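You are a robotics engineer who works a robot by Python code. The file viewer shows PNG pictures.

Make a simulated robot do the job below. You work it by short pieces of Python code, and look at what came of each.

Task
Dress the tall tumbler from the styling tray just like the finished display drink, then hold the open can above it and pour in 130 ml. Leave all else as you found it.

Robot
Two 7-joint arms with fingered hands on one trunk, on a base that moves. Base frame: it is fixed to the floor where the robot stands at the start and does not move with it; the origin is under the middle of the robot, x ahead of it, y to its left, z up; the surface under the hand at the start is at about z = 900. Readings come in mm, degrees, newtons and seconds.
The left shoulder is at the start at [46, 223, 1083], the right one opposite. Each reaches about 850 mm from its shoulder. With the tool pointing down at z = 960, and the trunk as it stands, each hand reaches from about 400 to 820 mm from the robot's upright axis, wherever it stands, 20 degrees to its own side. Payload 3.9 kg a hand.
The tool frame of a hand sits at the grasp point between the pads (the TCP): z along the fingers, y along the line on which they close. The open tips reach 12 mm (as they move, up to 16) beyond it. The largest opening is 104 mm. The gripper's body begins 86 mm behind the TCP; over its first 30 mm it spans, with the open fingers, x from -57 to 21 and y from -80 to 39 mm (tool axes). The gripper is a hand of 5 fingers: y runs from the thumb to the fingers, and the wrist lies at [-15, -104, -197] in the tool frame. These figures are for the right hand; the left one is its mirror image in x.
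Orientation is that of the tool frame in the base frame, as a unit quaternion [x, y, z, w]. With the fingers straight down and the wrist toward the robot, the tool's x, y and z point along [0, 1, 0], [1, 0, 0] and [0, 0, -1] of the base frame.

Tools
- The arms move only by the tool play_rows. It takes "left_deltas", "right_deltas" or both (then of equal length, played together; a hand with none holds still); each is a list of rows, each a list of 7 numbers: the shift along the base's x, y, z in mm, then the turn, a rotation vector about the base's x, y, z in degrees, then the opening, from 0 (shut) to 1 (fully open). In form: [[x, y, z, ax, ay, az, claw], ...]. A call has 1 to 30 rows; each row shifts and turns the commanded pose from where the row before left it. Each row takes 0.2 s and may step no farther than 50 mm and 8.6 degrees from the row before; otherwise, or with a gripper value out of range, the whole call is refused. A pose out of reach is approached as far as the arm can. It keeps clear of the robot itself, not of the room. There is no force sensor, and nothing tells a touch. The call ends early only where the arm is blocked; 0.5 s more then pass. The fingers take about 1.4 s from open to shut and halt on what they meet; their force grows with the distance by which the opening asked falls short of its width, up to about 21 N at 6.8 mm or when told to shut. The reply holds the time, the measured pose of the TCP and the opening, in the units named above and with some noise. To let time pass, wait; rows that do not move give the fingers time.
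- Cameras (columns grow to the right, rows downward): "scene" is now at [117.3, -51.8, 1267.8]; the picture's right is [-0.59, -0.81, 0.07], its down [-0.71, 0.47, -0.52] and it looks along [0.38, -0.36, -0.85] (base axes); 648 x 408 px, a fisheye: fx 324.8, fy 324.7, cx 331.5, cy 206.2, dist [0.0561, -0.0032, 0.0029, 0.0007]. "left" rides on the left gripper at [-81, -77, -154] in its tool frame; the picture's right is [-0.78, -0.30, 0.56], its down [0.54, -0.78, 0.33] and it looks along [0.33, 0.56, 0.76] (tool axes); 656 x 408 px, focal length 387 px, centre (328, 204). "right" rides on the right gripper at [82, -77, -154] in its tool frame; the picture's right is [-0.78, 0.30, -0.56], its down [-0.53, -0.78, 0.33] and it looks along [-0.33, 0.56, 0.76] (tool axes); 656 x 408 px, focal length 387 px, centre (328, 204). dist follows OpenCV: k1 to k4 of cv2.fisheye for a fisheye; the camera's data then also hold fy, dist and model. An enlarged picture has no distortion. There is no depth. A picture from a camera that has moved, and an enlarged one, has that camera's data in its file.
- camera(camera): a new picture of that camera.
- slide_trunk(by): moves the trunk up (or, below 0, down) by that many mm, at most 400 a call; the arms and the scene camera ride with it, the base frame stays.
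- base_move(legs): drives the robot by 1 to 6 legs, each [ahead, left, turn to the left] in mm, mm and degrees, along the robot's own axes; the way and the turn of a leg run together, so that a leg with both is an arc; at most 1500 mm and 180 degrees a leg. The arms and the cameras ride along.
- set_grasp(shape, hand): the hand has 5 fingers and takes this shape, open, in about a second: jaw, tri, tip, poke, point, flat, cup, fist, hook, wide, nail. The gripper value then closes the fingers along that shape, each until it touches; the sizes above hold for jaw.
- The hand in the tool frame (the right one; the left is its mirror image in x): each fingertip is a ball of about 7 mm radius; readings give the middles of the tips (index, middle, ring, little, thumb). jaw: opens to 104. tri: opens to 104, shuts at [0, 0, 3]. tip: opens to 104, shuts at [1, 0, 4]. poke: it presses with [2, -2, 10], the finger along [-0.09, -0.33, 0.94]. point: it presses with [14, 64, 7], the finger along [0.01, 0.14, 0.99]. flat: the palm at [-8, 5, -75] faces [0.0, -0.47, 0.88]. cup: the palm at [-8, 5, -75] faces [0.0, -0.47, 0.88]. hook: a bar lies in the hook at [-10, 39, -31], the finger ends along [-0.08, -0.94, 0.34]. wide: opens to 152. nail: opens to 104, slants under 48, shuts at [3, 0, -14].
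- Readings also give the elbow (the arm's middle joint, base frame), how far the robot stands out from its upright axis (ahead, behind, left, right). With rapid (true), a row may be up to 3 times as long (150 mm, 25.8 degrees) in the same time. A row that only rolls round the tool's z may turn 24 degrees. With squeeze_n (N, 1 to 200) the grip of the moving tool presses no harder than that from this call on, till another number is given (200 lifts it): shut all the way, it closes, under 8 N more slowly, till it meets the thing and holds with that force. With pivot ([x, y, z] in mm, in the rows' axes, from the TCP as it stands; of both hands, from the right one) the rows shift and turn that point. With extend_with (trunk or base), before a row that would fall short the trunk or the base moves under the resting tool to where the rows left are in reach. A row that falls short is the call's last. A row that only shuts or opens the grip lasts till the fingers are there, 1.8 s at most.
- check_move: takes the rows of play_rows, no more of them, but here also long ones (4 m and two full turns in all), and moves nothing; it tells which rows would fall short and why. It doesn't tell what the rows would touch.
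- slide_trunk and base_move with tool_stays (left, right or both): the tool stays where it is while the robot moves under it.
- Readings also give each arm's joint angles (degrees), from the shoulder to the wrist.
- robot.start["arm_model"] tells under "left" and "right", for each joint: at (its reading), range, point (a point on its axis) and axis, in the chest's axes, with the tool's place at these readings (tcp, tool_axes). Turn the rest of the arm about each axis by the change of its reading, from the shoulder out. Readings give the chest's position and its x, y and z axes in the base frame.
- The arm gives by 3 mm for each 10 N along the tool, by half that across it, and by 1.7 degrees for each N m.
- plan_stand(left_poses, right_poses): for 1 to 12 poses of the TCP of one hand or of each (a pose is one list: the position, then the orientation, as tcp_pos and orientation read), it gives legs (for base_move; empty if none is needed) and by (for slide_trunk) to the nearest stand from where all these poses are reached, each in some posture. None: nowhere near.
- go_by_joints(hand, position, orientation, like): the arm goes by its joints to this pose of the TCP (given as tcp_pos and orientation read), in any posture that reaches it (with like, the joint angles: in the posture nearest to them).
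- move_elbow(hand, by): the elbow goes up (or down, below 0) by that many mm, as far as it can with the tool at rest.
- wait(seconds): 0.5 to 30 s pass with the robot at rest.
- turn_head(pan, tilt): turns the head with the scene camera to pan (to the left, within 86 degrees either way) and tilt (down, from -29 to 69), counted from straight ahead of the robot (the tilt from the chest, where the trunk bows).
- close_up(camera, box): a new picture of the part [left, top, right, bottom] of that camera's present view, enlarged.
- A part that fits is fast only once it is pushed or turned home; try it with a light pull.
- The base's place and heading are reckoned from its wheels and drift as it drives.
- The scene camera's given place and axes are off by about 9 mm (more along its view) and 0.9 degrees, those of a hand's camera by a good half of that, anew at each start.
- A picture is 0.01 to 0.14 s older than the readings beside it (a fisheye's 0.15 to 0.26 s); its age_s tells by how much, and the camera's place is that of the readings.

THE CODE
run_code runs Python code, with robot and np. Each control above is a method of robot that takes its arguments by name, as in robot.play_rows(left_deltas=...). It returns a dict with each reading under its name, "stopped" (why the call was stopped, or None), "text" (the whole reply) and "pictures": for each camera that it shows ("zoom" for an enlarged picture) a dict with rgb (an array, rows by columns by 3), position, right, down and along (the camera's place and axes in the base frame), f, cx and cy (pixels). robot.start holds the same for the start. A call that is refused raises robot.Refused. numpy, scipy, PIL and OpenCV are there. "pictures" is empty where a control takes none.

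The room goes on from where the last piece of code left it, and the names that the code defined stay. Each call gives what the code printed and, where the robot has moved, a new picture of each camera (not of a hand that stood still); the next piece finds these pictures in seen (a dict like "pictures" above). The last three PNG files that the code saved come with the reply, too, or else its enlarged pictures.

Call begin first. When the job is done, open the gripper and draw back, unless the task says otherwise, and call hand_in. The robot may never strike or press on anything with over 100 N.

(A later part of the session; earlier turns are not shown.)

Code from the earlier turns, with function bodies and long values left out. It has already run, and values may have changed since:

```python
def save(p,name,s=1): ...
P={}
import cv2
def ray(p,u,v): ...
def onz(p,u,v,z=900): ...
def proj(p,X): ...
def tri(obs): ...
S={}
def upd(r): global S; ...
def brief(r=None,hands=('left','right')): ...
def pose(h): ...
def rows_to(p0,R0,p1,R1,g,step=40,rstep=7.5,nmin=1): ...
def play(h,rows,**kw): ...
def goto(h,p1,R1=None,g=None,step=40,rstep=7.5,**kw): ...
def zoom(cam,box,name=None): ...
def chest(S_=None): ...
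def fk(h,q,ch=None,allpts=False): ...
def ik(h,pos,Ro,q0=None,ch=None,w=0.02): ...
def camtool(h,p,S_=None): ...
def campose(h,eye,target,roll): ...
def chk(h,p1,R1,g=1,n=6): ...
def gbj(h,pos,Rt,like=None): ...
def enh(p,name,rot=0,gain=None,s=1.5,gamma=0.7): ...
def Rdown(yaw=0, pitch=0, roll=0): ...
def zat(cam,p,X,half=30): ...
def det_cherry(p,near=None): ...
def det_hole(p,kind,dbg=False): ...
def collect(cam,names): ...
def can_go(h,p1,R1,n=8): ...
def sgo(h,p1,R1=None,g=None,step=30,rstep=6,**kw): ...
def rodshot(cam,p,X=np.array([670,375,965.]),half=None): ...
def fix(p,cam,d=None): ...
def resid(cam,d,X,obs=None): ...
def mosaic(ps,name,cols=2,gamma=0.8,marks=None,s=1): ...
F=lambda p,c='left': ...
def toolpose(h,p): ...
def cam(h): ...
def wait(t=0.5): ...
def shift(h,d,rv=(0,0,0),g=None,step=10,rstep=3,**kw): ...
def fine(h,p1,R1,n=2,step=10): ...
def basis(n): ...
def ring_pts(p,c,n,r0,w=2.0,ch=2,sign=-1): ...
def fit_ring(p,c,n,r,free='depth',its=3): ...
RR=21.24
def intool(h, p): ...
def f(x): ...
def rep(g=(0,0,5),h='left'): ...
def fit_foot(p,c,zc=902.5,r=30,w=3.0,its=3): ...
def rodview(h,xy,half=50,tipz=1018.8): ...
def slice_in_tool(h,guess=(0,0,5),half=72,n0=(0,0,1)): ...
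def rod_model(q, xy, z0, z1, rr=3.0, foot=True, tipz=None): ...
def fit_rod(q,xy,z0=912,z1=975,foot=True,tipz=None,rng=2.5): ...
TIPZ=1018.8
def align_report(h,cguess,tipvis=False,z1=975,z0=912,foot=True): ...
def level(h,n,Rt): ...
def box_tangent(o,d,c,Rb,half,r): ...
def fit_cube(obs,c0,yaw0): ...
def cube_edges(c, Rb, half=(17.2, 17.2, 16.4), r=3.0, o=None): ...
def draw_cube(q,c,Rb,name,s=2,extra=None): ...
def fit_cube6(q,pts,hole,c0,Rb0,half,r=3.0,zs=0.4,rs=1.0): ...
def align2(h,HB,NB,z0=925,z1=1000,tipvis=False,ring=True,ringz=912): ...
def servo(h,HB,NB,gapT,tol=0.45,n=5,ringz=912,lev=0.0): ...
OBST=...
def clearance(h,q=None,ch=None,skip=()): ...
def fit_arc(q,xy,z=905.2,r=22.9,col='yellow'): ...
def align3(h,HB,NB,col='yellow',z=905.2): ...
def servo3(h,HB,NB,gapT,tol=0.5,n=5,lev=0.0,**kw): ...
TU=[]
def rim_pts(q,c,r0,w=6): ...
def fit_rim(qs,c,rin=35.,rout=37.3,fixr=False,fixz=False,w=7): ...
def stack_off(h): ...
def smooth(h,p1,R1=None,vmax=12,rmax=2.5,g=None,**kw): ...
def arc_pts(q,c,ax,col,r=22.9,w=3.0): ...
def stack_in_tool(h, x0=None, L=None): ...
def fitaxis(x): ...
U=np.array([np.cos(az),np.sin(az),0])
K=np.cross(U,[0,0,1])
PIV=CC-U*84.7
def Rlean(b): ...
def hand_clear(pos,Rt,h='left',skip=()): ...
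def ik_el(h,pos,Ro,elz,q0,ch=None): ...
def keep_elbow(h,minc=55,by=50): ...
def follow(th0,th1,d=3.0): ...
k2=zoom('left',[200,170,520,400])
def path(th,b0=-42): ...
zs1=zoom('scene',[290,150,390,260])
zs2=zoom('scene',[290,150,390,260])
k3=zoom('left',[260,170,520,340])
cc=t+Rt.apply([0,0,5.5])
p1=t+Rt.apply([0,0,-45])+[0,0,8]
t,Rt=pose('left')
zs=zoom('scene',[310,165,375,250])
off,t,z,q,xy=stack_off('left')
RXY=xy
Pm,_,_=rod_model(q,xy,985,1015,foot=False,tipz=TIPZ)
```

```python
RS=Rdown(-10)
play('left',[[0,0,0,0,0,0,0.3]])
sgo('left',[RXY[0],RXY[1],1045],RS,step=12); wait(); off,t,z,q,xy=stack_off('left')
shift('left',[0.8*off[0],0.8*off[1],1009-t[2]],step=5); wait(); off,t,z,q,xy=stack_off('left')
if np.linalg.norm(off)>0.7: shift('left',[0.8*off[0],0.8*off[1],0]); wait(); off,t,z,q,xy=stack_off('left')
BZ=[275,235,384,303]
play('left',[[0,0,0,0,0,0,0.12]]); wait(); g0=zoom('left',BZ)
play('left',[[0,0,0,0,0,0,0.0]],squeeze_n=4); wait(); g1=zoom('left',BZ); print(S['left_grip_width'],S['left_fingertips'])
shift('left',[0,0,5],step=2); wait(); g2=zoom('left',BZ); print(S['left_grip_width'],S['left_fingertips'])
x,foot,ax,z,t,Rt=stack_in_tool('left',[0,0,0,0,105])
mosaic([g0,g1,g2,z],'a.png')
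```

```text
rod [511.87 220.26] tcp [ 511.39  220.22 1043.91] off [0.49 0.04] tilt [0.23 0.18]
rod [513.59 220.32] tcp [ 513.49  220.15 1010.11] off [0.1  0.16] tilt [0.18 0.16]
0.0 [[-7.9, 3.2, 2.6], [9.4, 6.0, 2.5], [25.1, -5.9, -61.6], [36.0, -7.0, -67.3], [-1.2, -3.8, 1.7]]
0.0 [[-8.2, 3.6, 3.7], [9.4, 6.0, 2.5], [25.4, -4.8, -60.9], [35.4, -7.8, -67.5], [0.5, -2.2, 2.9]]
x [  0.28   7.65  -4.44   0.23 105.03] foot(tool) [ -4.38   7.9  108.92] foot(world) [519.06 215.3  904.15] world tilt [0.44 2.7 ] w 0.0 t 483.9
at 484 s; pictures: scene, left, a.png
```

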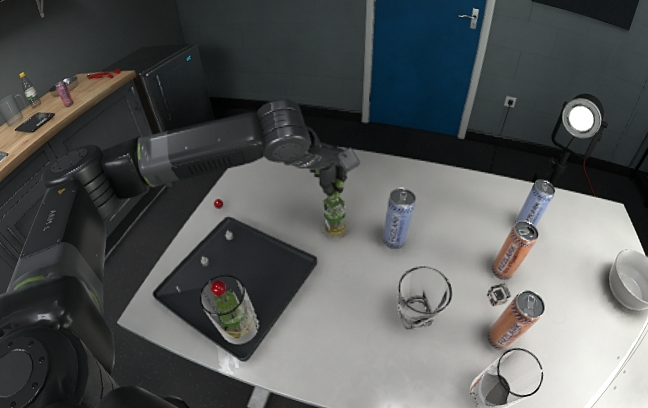

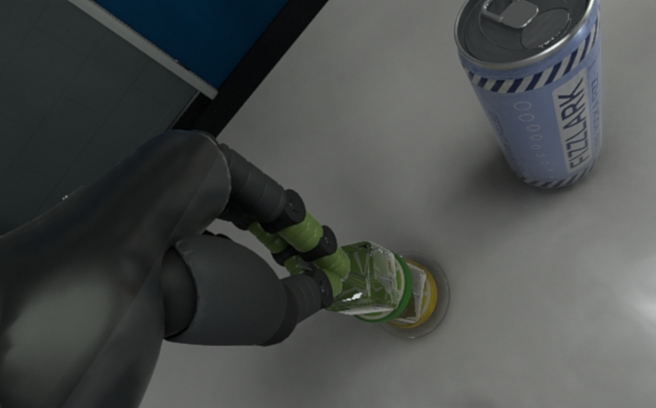

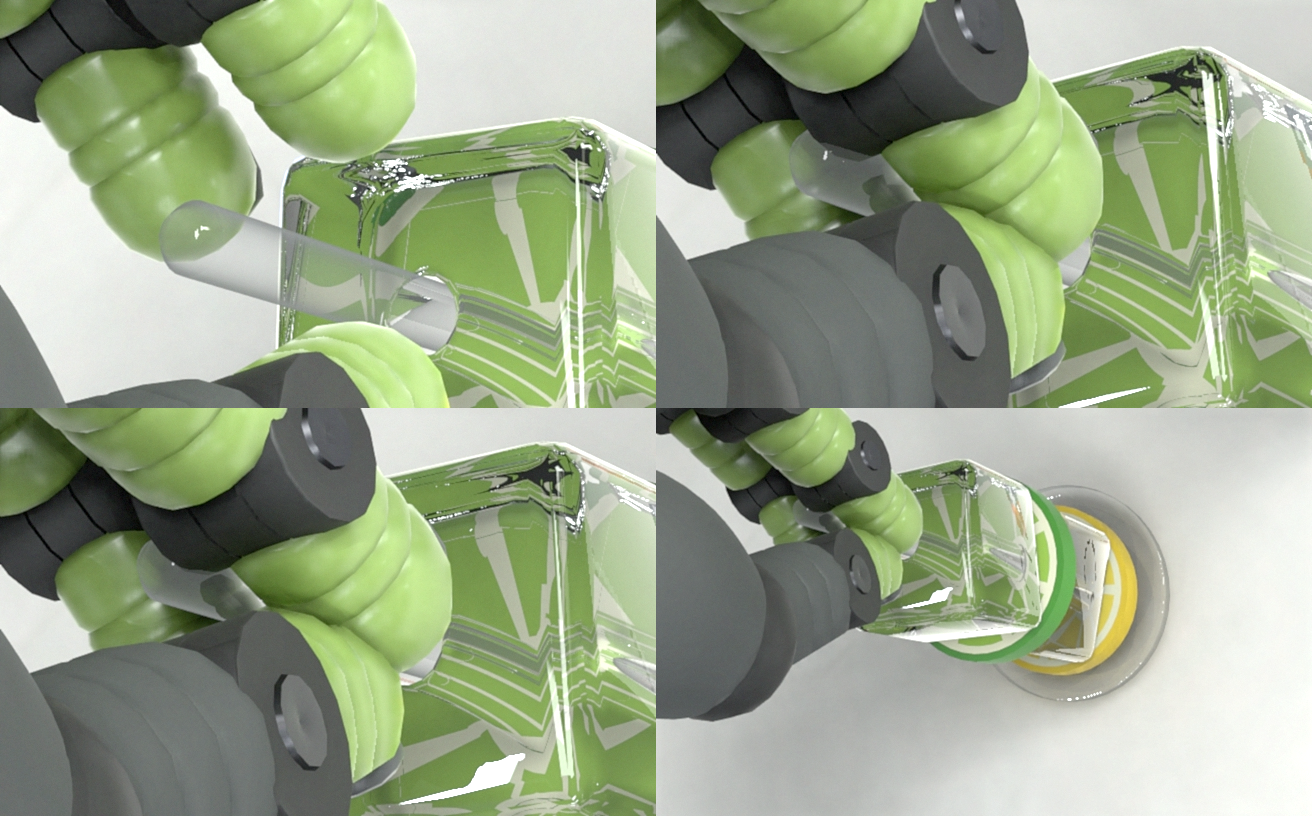

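```python
shift('left',[0,0,-5],step=2); play('left',[[0,0,0,0,0,0,0.35]]); wait()
shift('left',[0,0,45],step=8); wait()
upd(robot.set_grasp(shape='tip',hand='left')); play('left',[[0,0,0,0,0,0,0.25]]); wait()
def find_stack(h,xy):
    global RXY
    RXY=np.array(xy,float)
    for i in range(2):
        off,t,z,q,xy=stack_off(h); RXY=xy
    return off,t,z,q,xy
off,t,z,q,xy=find_stack('left',[515,219])
Pm,_,_=rod_model(q,xy,985,1015,foot=False,tipz=TIPZ); mosaic([z],'a.png',marks=[proj(q,Pm[::3])],s=1.5)
```

```text
Traceback (most recent call last):
  File "code86", line 9, in find_stack
    off,t,z,q,xy=stack_off(h); RXY=xy
                 ~~~~~~~~~^^^
  File "code71", line 6, in stack_off
    a1=fit_arc(q,RXY,z=905.2); a2=fit_arc(q,RXY,z=944.2,col='green'); xy=(a1[0]+a2[0])/2-[0.15,0.15]
  File "code58", line 15, in fit_arc
    s_=least_squares(lambda x:np.hypot(pts[:,0]-x[0],pts[:,1]-x[1])-r,c,loss='cauchy',f_scale=0.1); c=s_.x
  File "code58", line 15, in <lambda>
    s_=least_squares(lambda x:np.hypot(pts[:,0]-x[0],pts[:,1]-x[1])-r,c,loss='cauchy',f_scale=0.1); c=s_.x
                                       ~~~^^^^^
IndexError: too many indices for array: array is 1-dimensional, but 2 were indexed
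at 492 s; pictures: scene, left, 928_zoom.png
```

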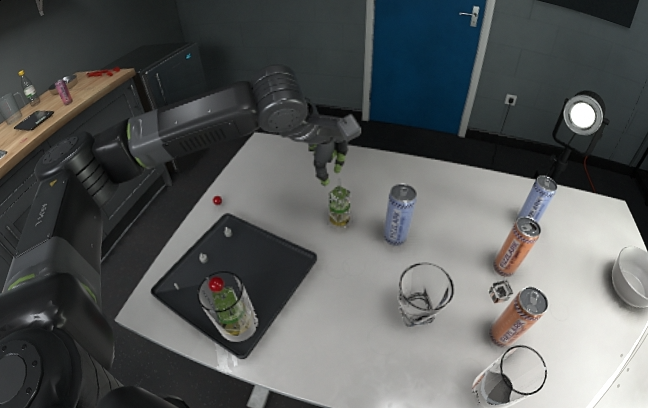

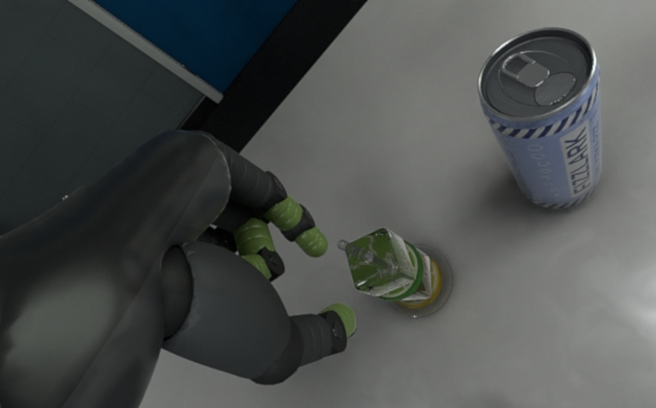

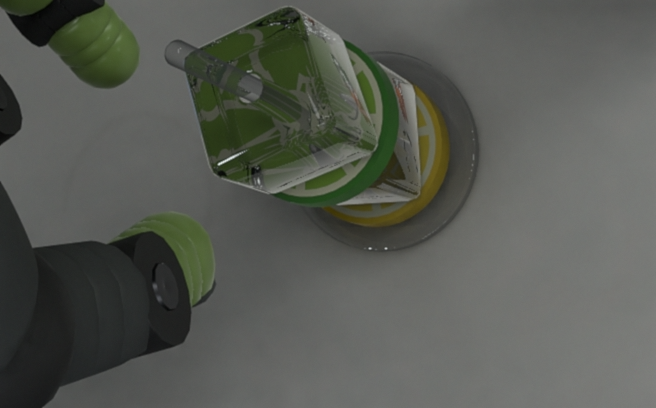

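```python
g=onz(F(seen['left']),342.5,244.5,TIPZ); print(g)
off,t,z,q,xy=find_stack('left',g[:2])
shift('left',[off[0],off[1],0],step=8); wait(); off,t,z,q,xy=stack_off('left')
def pinch_rod(sq,zt=1009,dx=0.0,h='left'):
    off,t,z,q,xy=stack_off(h); Rt=pose(h)[1]; b=Rt.apply([dx,0,0])[:2]
    shift(h,[0.8*(off[0]-b[0]),0.8*(off[1]-b[1]),zt-t[2]],step=5); wait()
    for i in range(3):
        off,t,z,q,xy=stack_off(h); off=off-b
        if np.linalg.norm(off)<0.45: break
        shift(h,[0.7*off[0],0.7*off[1],0]); wait()
    play(h,[[0,0,0,0,0,0,0.10]]); wait(); g0=zoom(h,BZ); print(S[h+'_grip_width'],np.array(S[h+'_fingertips'])[[0,4]].tolist())
    play(h,[[0,0,0,0,0,0,0.0]],squeeze_n=sq); wait(); g1=zoom(h,BZ); print(S[h+'_grip_width'],np.array(S[h+'_fingertips'])[[0,4]].tolist())
    shift(h,[0,0,6],step=2); wait(); g2=zoom(h,BZ); print(S[h+'_grip_width'],np.array(S[h+'_fingertips'])[[0,4]].tolist())
    return g0,g1,g2
g0,g1,g2=pinch_rod(4)
x,foot,ax,z,t,Rt=stack_in_tool('left',[0,0,0,0,105])
mosaic([g0,g1,g2,z],'a.png')
```

```text
[ 542.37  213.7  1018.8 ]
rod [542.08 214.16] tcp [ 513.36  221.32 1055.42] off [28.72 -7.16] tilt [0.22 0.19]
rod [542.1  214.14] tcp [ 513.36  221.32 1055.42] off [28.74 -7.17] tilt [0.22 0.19]
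rod [541.   213.81] tcp [ 541.5   213.05 1054.06] off [-0.5   0.75] tilt [0.17 0.13]
rod [541.03 213.79] tcp [ 541.5   213.05 1054.06] off [-0.47  0.74] tilt [0.17 0.13]
rod [542.23 212.83] tcp [ 542.    214.88 1009.38] off [ 0.23 -2.04] tilt [0.21 0.23]
rod [540.84 213.34] tcp [ 541.22  214.31 1010.05] off [-0.38 -0.97] tilt [0.23 0.23]
rod [541.76 213.2 ] tcp [ 541.63  212.66 1009.33] off [0.13 0.54] tilt [0.16 0.16]
8.6 [[-1.0, 11.6, 4.3], [0.0, -13.9, 3.5]]
0.0 [[-0.9, 8.9, 5.1], [0.0, -7.8, 3.1]]
0.0 [[-0.9, 8.9, 5.1], [2.1, -7.9, 2.5]]
x [  2.88   1.71  -1.86  -4.45 105.06] foot(tool) [  0.93  -2.97 108.94] foot(world) [537.96 214.22 905.88] world tilt [2.93 0.78] w 0.0 t 504.1
at 504 s; pictures: scene, left, a.png
```

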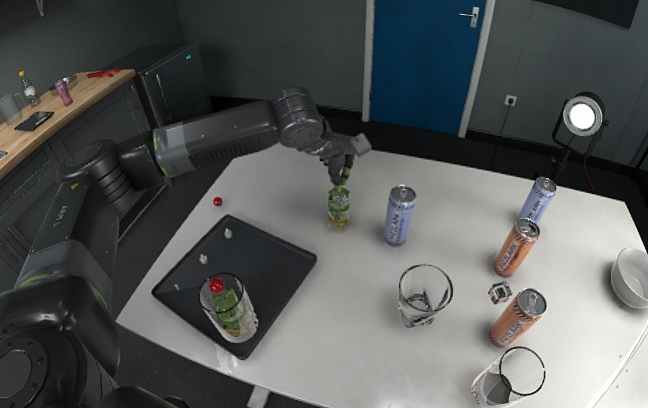

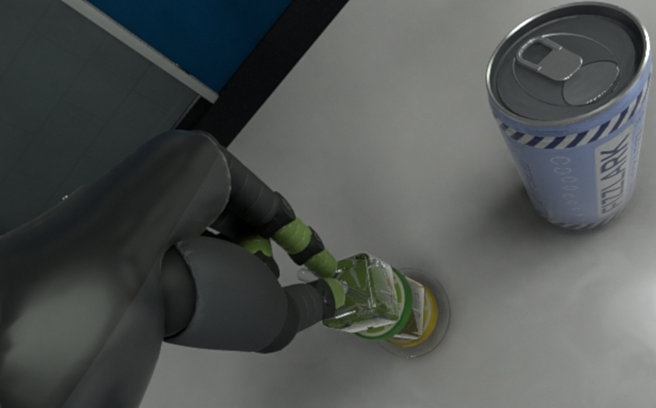

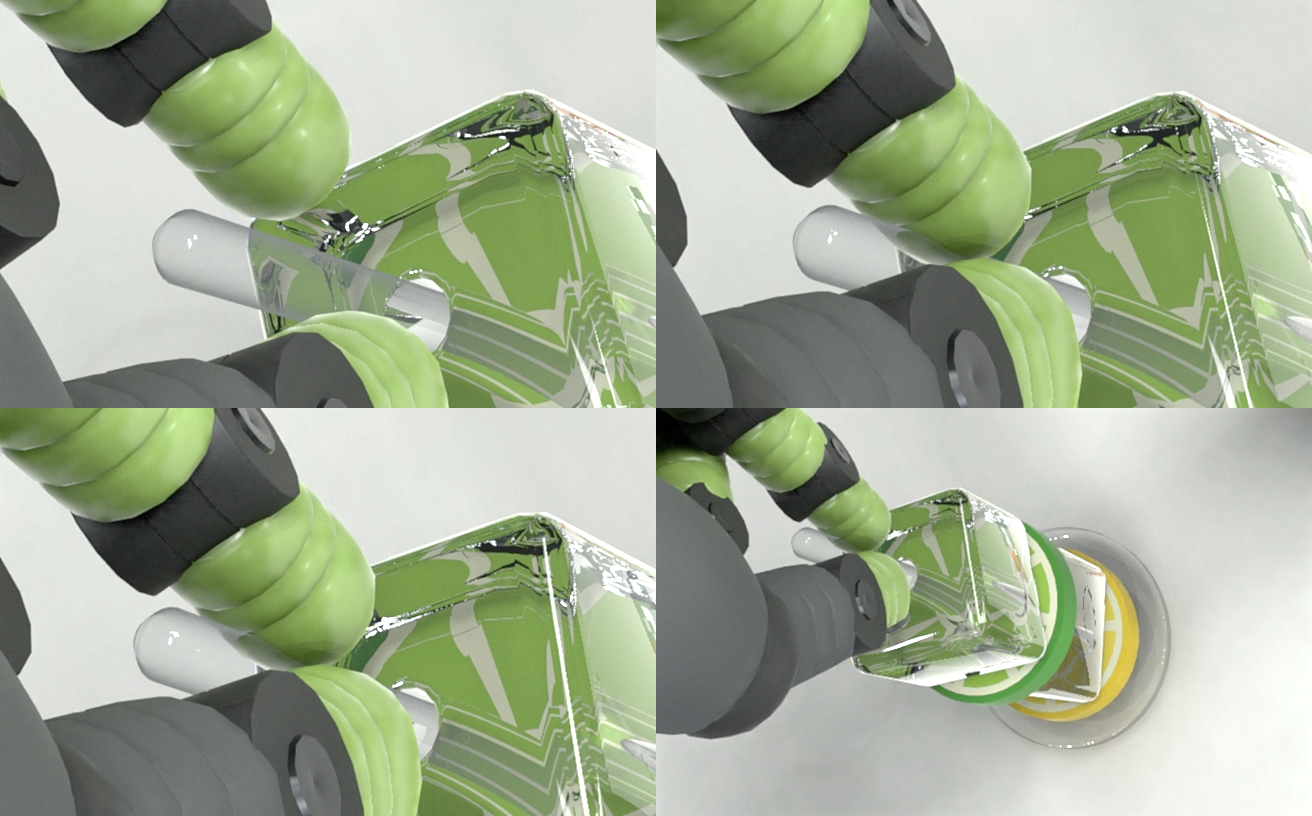

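```python
def st(tag=''):
    g=zoom('left',BZ); ft=np.array(S['left_fingertips'])[[0,4]]; print(tag,S['t'],S['left_grip_width'],ft.tolist(),S['left_tcp_pos']); return g
gs=[g2]
t0,R0=pose('left')
smooth('left',t0+[40,90,2],Rdown(15),vmax=22,rmax=4); gs.append(st())
smooth('left',t0+[0,20,3],Rdown(-25),vmax=22,rmax=4); gs.append(st())
wait(4); gs.append(st())
smooth('left',t0+[40,90,2],Rdown(15),vmax=22,rmax=4); gs.append(st())
smooth('left',t0+[0,20,3],Rdown(-10),vmax=22,rmax=4); gs.append(st())
mosaic(gs,'a.png')
```

```text
506.5 0.0 [[-0.5, 7.0, 4.1], [0.2, -7.8, 4.3]] [581.9, 302.4, 1017.7]
 510.2 0.0 [[-0.5, 7.0, 4.1], [0.0, -8.2, 2.9]] [538.9, 233.8, 1019.1]
 514.2 0.0 [[-1.8, 7.7, 4.8], [0.0, -8.2, 2.9]] [538.9, 234.0, 1018.9]
 518.2 0.0 [[-2.1, 4.5, 4.1], [-0.5, -4.5, 3.2]] [582.9, 302.5, 1017.4]
 520.8 0.0 [[-2.1, 4.5, 4.1], [0.4, -4.1, 2.6]] [539.0, 234.9, 1018.1]
at 521 s; pictures: scene, left, a.png
```

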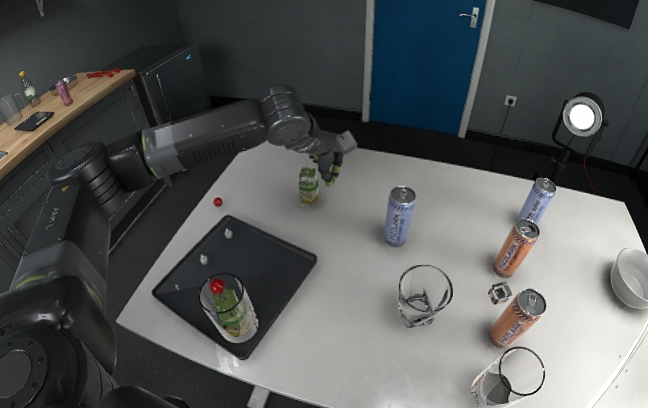

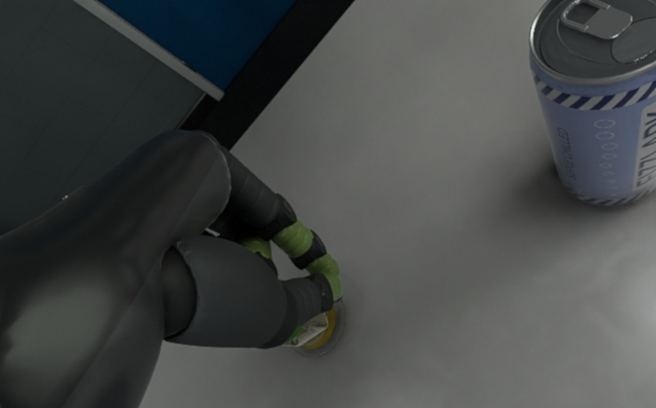

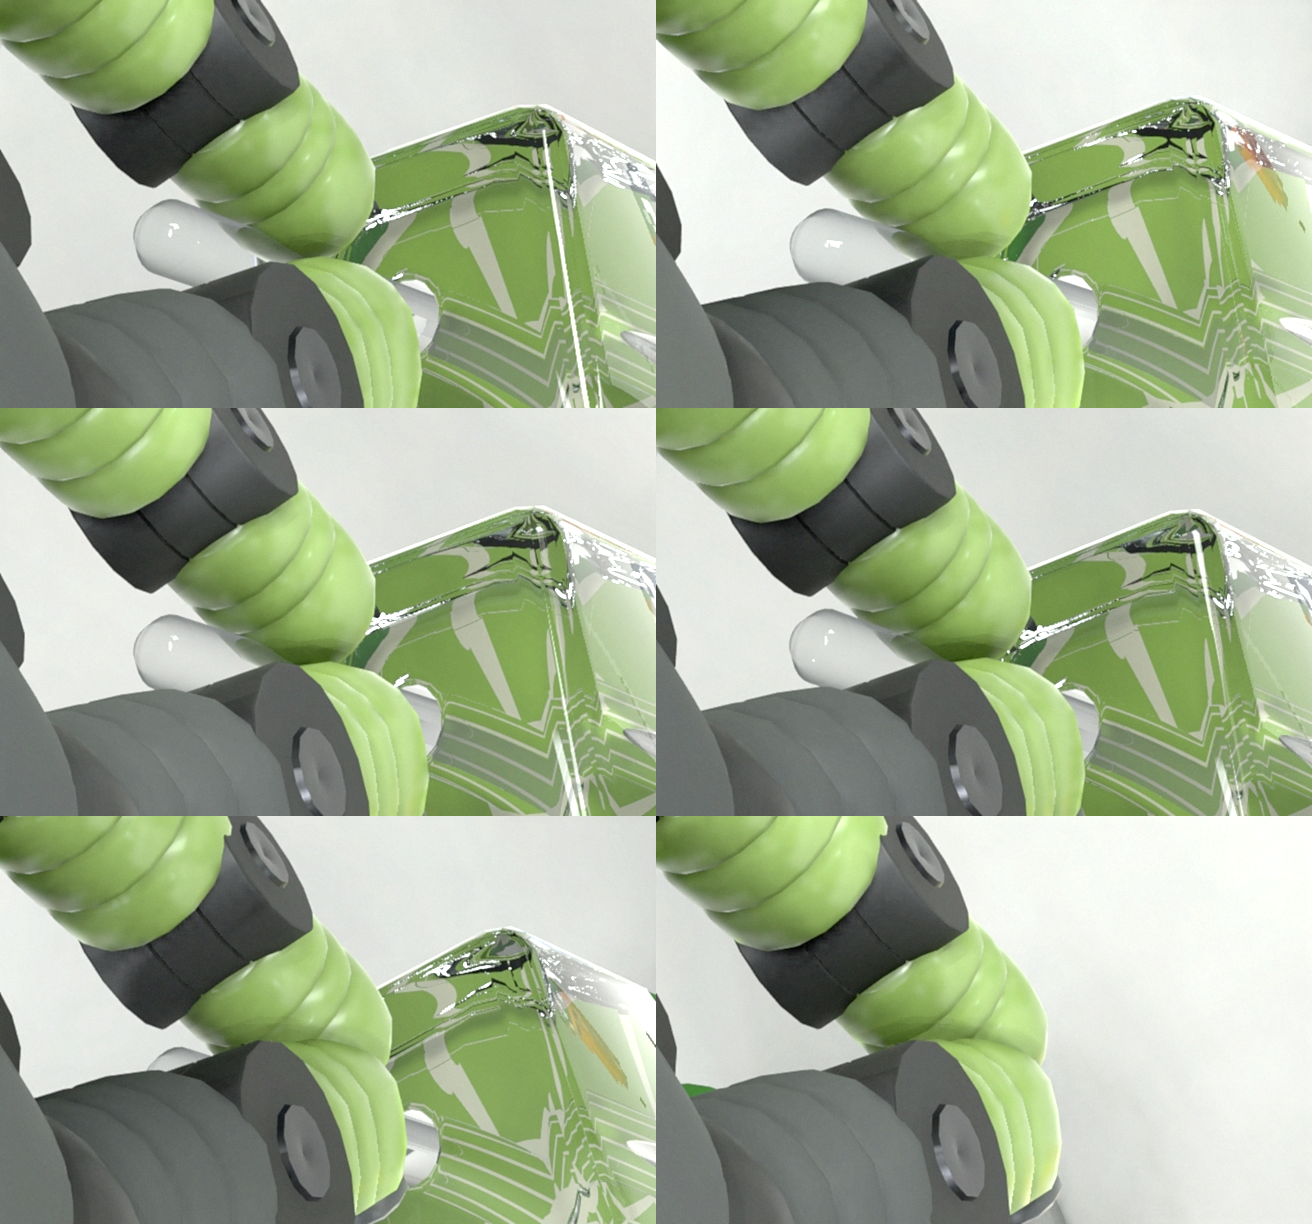

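```python
play('left',[[0,0,15,0,0,0,0.25]]*3)
sgo('left',[575,290,1065],Rdown(0)); wait()
p=cam('left'); mosaic([p],'a.png',s=2); pl=p
```

```text
at 524 s; pictures: scene, left, a.png
```

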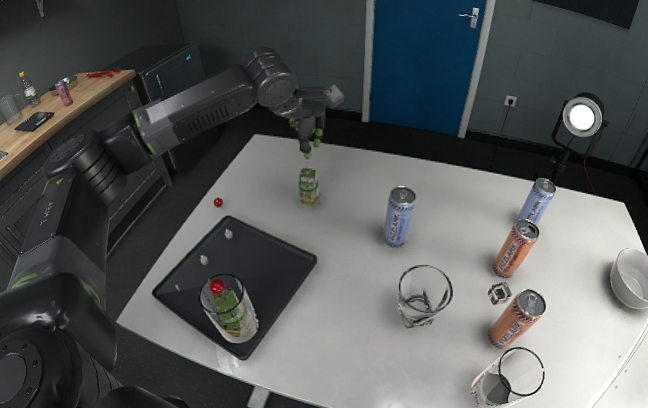

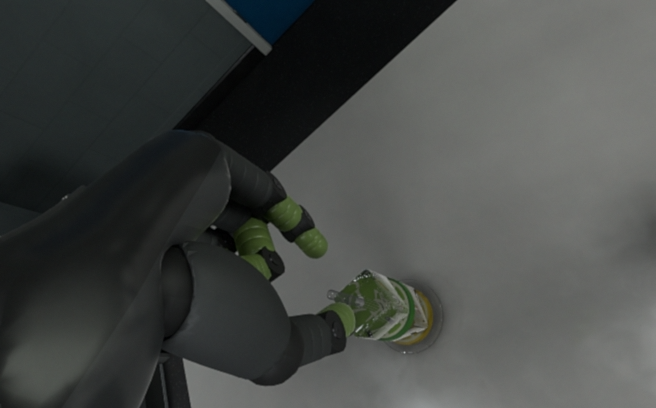

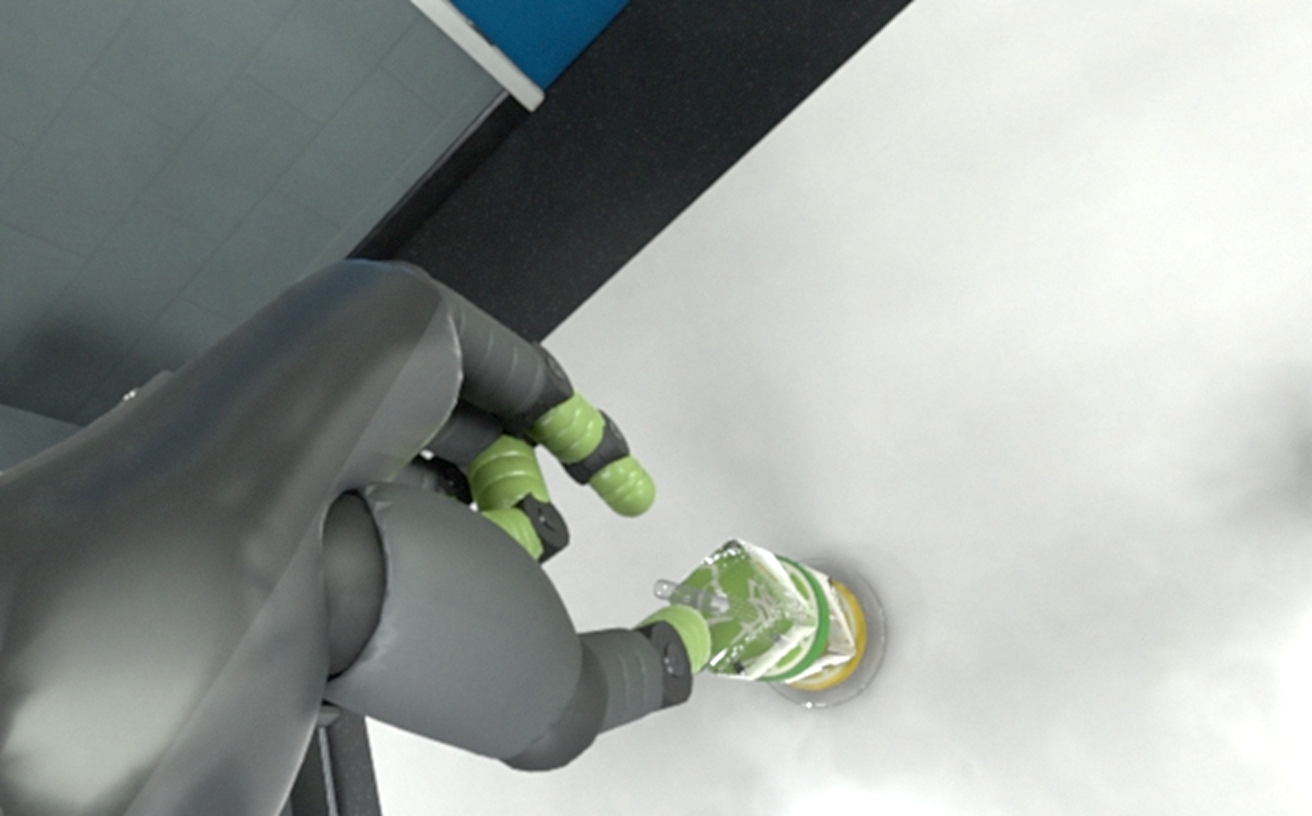

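```python
g=onz(F(pl),664/2,589/2,TIPZ); print(g)
off,t,z,q,xy=find_stack('left',g[:2])
shift('left',[off[0],off[1],-15],step=8); wait()
g0,g1,g2=pinch_rod(4,dx=-2.0)
def track(ref,img,box,m=40):
    l,t_,r,b=box; T=ref['rgb'][t_:b,l:r].astype(np.float32); I=img['rgb'][max(t_-m,0):b+m,max(l-m,0):r+m].astype(np.float32)
    res=cv2.matchTemplate(I,T,cv2.TM_CCOEFF_NORMED); _,mx,_,loc=cv2.minMaxLoc(res)
    return (loc[0]+max(l-m,0)-l,loc[1]+max(t_-m,0)-t_,round(mx,2))
TB={'thumb':(280,320,380,400),'index':(180,90,300,190),'rod':(140,190,230,270),'cube':(480,70,600,150)}
gs=[g0,g1,g2]
for i in range(10):
    wait(3); g=zoom('left',BZ); ft=np.array(S['left_fingertips'])[[0,4]]
    print(round(S['t']),'d %.1f'%np.linalg.norm(ft[0]-ft[1]),{k:track(g2,g,b) for k,b in TB.items()})
    if i in (3,6,9): gs.append(g)
    if np.linalg.norm(ft[0]-ft[1])<11.5: gs.append(g); break
mosaic(gs[:6],'a.png')
```

```text
[ 583.21  309.75 1018.8 ]
rod [582.96 309.72] tcp [ 572.75  289.09 1065.93] off [10.21 20.63] tilt [ 0.04 -0.01]
rod [582.95 309.7 ] tcp [ 572.75  289.09 1065.93] off [10.2  20.61] tilt [ 0.04 -0.01]
rod [583.92 309.25] tcp [ 585.62  310.78 1050.42] off [-1.7  -1.54] tilt [ 0.25 -0.06]
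rod [582.6  309.41] tcp [ 583.51  311.01 1009.73] off [-0.91 -1.6 ] tilt [ 0.21 -0.03]
rod [583.24 310.6 ] tcp [ 583.74  312.34 1007.45] off [-0.5  -1.74] tilt [ 0.12 -0.1 ]
rod [584.48 308.68] tcp [ 583.86  311.17 1009.12] off [ 0.62 -2.48] tilt [ 0.07 -0.03]
10.6 [[-0.9, 12.6, 4.1], [0.2, -13.4, 3.3]]
0.1 [[-1.2, 7.0, 5.0], [-0.4, -9.8, 3.0]]
0.1 [[-1.2, 7.0, 5.0], [-0.4, -9.8, 3.0]]
539 d 16.9 {'thumb': (0, 0, 1.0), 'index': (0, 0, 1.0), 'rod': (0, -1, 0.99), 'cube': (0, 1, 0.99)}
542 d 16.9 {'thumb': (0, 0, 1.0), 'index': (0, 0, 1.0), 'rod': (0, 0, 0.99), 'cube': (0, 1, 0.99)}
545 d 16.9 {'thumb': (0, 0, 1.0), 'index': (0, 0, 1.0), 'rod': (0, 0, 0.99), 'cube': (0, 1, 0.99)}
548 d 16.9 {'thumb': (0, 0, 1.0), 'index': (0, 0, 1.0), 'rod': (0, -1, 0.99), 'cube': (0, 1, 0.99)}
551 d 16.9 {'thumb': (0, 0, 1.0), 'index': (0, 0, 1.0), 'rod': (0, 0, 0.99), 'cube': (0, 1, 0.99)}
554 d 16.9 {'thumb': (0, 0, 1.0), 'index': (0, 0, 1.0), 'rod': (0, -1, 0.99), 'cube': (0, 1, 0.99)}
557 d 16.9 {'thumb': (0, 0, 1.0), 'index': (0, 0, 1.0), 'rod': (0, 0, 0.99), 'cube': (0, 1, 0.99)}
560 d 16.9 {'thumb': (0, 0, 1.0), 'index': (0, 0, 1.0), 'rod': (0, -1, 0.99), 'cube': (0, 1, 0.99)}
563 d 16.9 {'thumb': (0, 0, 1.0), 'index': (0, 0, 1.0), 'rod': (0, 0, 0.99), 'cube': (0, 1, 0.98)}
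566 d 16.9 {'thumb': (0, 0, 1.0), 'index': (0, 0, 1.0), 'rod': (0, 0, 0.99), 'cube': (0, 1, 0.99)}
at 566 s; pictures: scene, left, a.png
```

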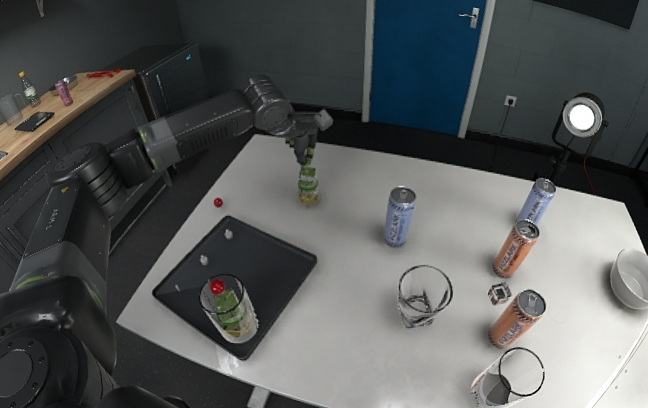

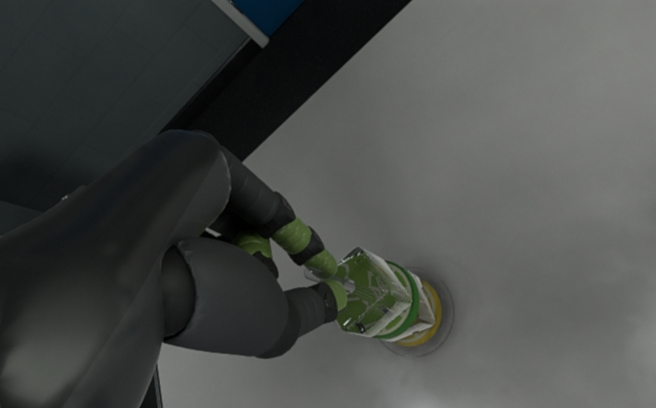

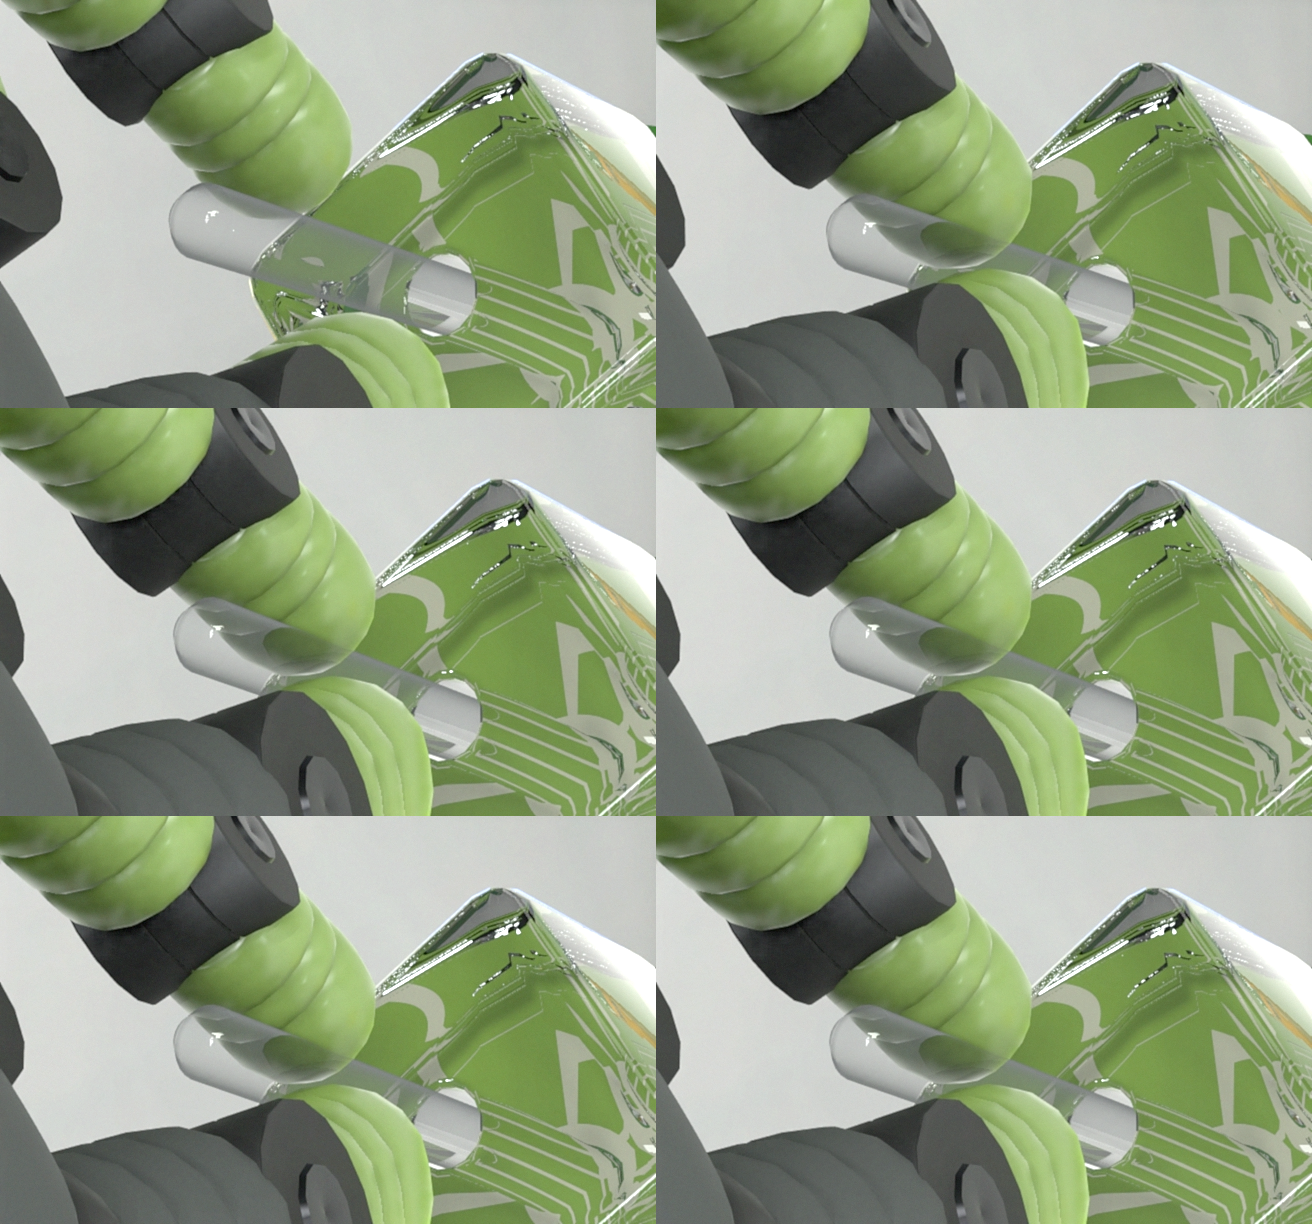

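```python
def trk(tag=''):
    g=zoom('left',BZ); ft=np.array(S['left_fingertips'])[[0,4]]; d=np.linalg.norm(ft[0]-ft[1])
    tr={k:track(g2,g,b) for k,b in TB.items()}; print(tag,round(S['t']),'d %.1f'%d,tr,S['left_tcp_pos']); return g,d,tr
t0,R0=pose('left'); gs=[g2]; zt=t0[2]+2
for pos,yaw in (([540,235,zt],-25),([585,305,zt],15),([540,235,zt],-25),([585,305,zt],15),([540,235,zt],-25),([570,280,zt],0)):
    smooth('left',pos,Rdown(yaw),vmax=22,rmax=4); g,d,tr=trk(); gs.append(g)
    if d<11.5: break
x,foot,ax,z,t,Rt=stack_in_tool('left',[0,0,0,0,105])
mosaic([gs[0],gs[2],gs[-1],z],'a.png')
```

```text
568 d 16.9 {'thumb': (0, 0, 0.99), 'index': (0, 0, 0.98), 'rod': (0, -1, 0.94), 'cube': (1, 2, 0.87)} [538.0, 235.9, 1016.2]
 571 d 16.9 {'thumb': (0, 0, 0.99), 'index': (0, 0, 0.98), 'rod': (1, 1, 0.95), 'cube': (-2, -2, 0.9)} [585.4, 303.9, 1015.7]
 575 d 17.6 {'thumb': (6, 4, 0.99), 'index': (1, 3, 0.97), 'rod': (3, 0, 0.83), 'cube': (6, 14, 0.82)} [541.0, 236.0, 1015.2]
 578 d 16.7 {'thumb': (4, 8, 0.99), 'index': (-6, -6, 0.96), 'rod': (6, 10, 0.93), 'cube': (-2, -3, 0.83)} [582.9, 304.9, 1015.8]
 582 d 16.7 {'thumb': (4, 8, 0.99), 'index': (-6, -6, 0.96), 'rod': (3, 6, 0.92), 'cube': (5, 2, 0.87)} [542.1, 234.8, 1016.6]
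 584 d 16.7 {'thumb': (4, 8, 0.99), 'index': (-6, -6, 0.98), 'rod': (7, 7, 0.96), 'cube': (0, 3, 0.91)} [569.2, 281.4, 1016.2]
x [ -3.46   0.18   2.71  -2.82 105.44] foot(tool) [ -0.6   -2.79 109.36] foot(world) [567.41 279.95 906.32] world tilt [ 1.71 -1.51] w 2.3 t 584.2
at 584 s; pictures: scene, left, a.png
```

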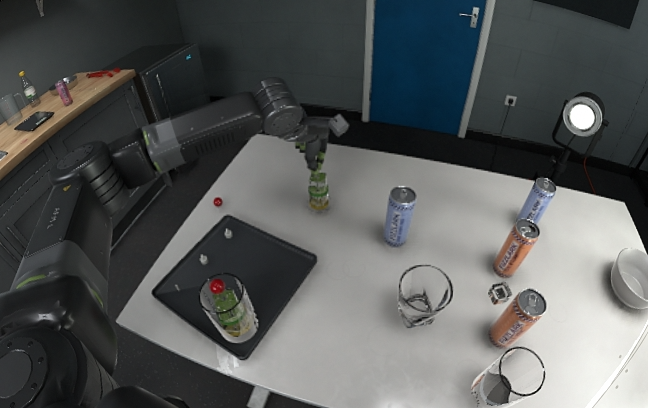

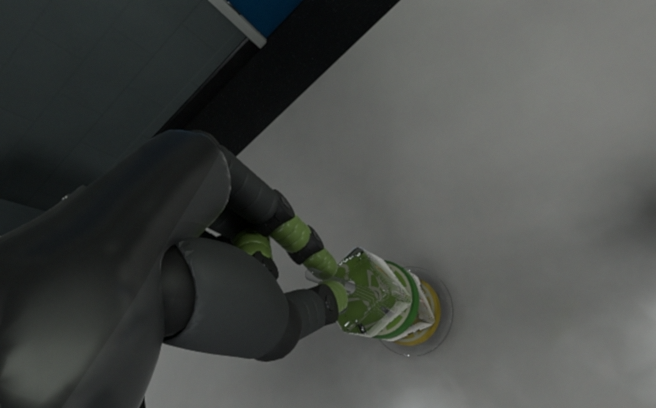

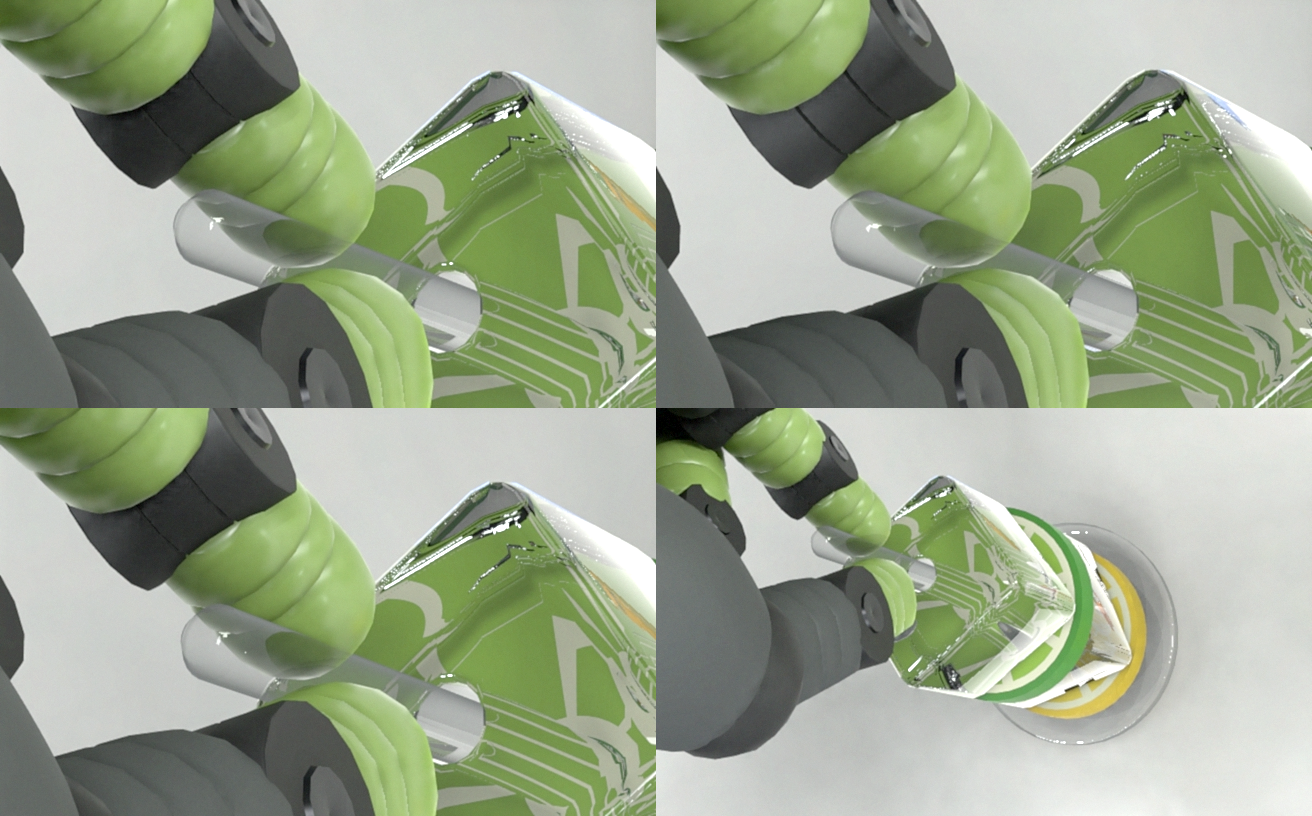

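```python
ps=cam('scene')
pl=TU[0]
WP=[([490,190],-20),([400,135],-40),([300,105],-60),([262,20],-65),([262,-75],-60)]
q=S['left_joint angles']; p0,R0=pose('left'); rows=[]; pp,Rp=p0,R0
for xy,yaw in WP:
    pos=np.r_[xy,1018.]; Rt=Rdown(yaw,1.5); q,e1,e2=ik('left',pos,Rt,q0=q); print(xy,q.round(),round(e1+e2),fk('left',q,allpts=True)[2][3].round(),clearance('left',q),hand_clear(pos,Rt))
    rows+=[list(map(float,list((pos-pp)/3)+list((Rt*Rp.inv()).as_rotvec(degrees=True)/3)+[0.0]))]*3; pp,Rp=pos,Rt
print(robot.check_move(left_deltas=rows)['text'][:400])
qd=F(P['down'],'scene')
print('short glass rim',onz(P['down'],672/2,208/2,1000),'base',onz(P['down'],672/2,270/2,905),'tray',onz(P['down'],432/2,228/2,905),onz(P['down'],357/2,493/2,905),'tumbler rim',onz(P['down'],925/2,315/2,1018))
```

```text
[490, 190] [ 73.  54. -74. 111.  58. -65.  40.] 0 [ 204.  478. 1186.] (106, 'display') ((105, 'table'), (47, 'blueL'))
[400, 135] [ 70.  56. -73. 126.  63. -63.  31.] 0 [ 191.  486. 1179.] (94, 'display') ((105, 'table'), (58, 'blueL'))
[300, 105] [ 67.  59. -71. 140.  69. -61.  20.] 0 [ 175.  496. 1174.] (91, 'display') ((105, 'table'), (37, 'short'))
[262, 20] [ 74.  41. -81. 141.  59. -66.  37.] 0 [ 254.  425. 1173.] (80, 'display') ((105, 'table'), (37, 'short'))
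[262, -75] [ 83.  19. -90. 132.  51. -70.  57.] 0 [ 317.  314. 1201.] (96, 'display') ((105, 'table'), (10, 'tumbler'))
every row is in reach
left fingertips at the last pose, as now bent (base frame): [[264.0, -83.0, 1014.0], [266.0, -68.0, 1073.0], [279.0, -57.0, 1081.0], [289.0, -51.0, 1086.0], [257.0, -68.0, 1015.0]]
short glass rim [ 349.07   -7.26 1000.  ] base [357.08  -8.42 905.  ] tray [408.12 208.43 905.  ] [163.74 237.34 905.  ] tumbler rim [ 255.86 -169.53 1018.  ]
at 584 s; pictures: scene
```

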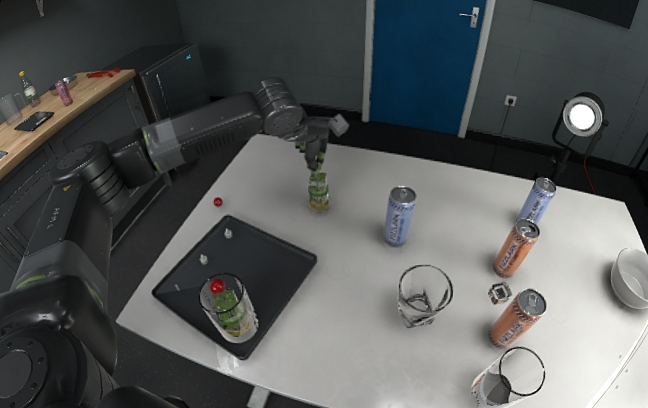

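```python
OBST['short']=(362,-4,45,1005)
WP=[([490,190],-20),([400,135],-40),([300,105],-60),([258,20],-62),([260,-65],-60)]
for xy,yaw in WP:
    if smooth('left',np.r_[xy,1018.],Rdown(yaw,1.5),vmax=16,rmax=3) is None: break
    g,d,tr=trk(); print(clearance('left'),S['left_elbow'])
    if d<14 or S['stopped'] or tr['rod'][2]<0.6: break
upd(robot.turn_head(pan=-20,tilt=60))
x,foot,ax,z,t,Rt=stack_in_tool('left',[-2,0,0,0,105.5])
mosaic([g2,g,z],'a.png')
```

```text
587 d 17.5 {'thumb': (2, -6, 0.99), 'index': (-4, -7, 0.98), 'rod': (3, -5, 0.87), 'cube': (5, 2, 0.84)} [489.1, 189.6, 1019.0]
(114, 'display') [204.2, 480.8, 1202.9]
 590 d 17.5 {'thumb': (2, -6, 0.95), 'index': (-3, -7, 0.93), 'rod': (-3, -8, 0.77), 'cube': (5, 11, 0.78)} [398.7, 133.2, 1018.3]
(105, 'display') [192.8, 487.9, 1202.5]
 592 d 17.5 {'thumb': (-9, -17, 0.81), 'index': (-3, -9, 0.85), 'rod': (4, -8, 0.85), 'cube': (5, 12, 0.79)} [302.2, 106.6, 1016.9]
(103, 'display') [173.1, 501.5, 1205.8]
 594 d 17.5 {'thumb': (-10, -19, 0.71), 'index': (3, -8, 0.64), 'rod': (40, -29, 0.45), 'cube': (3, 6, 0.8)} [257.0, 19.3, 1018.3]
(87, 'display') [251.7, 425.0, 1183.9]
x [  0.42   4.61  -3.24  -9.69 105.51] foot(tool) [ -2.98  -5.56 108.96] foot(world) [253.3   21.   909.61] world tilt [ 3.38 -2.79] w 0.3 t 595.9
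at 596 s; pictures: scene, left, a.png
```

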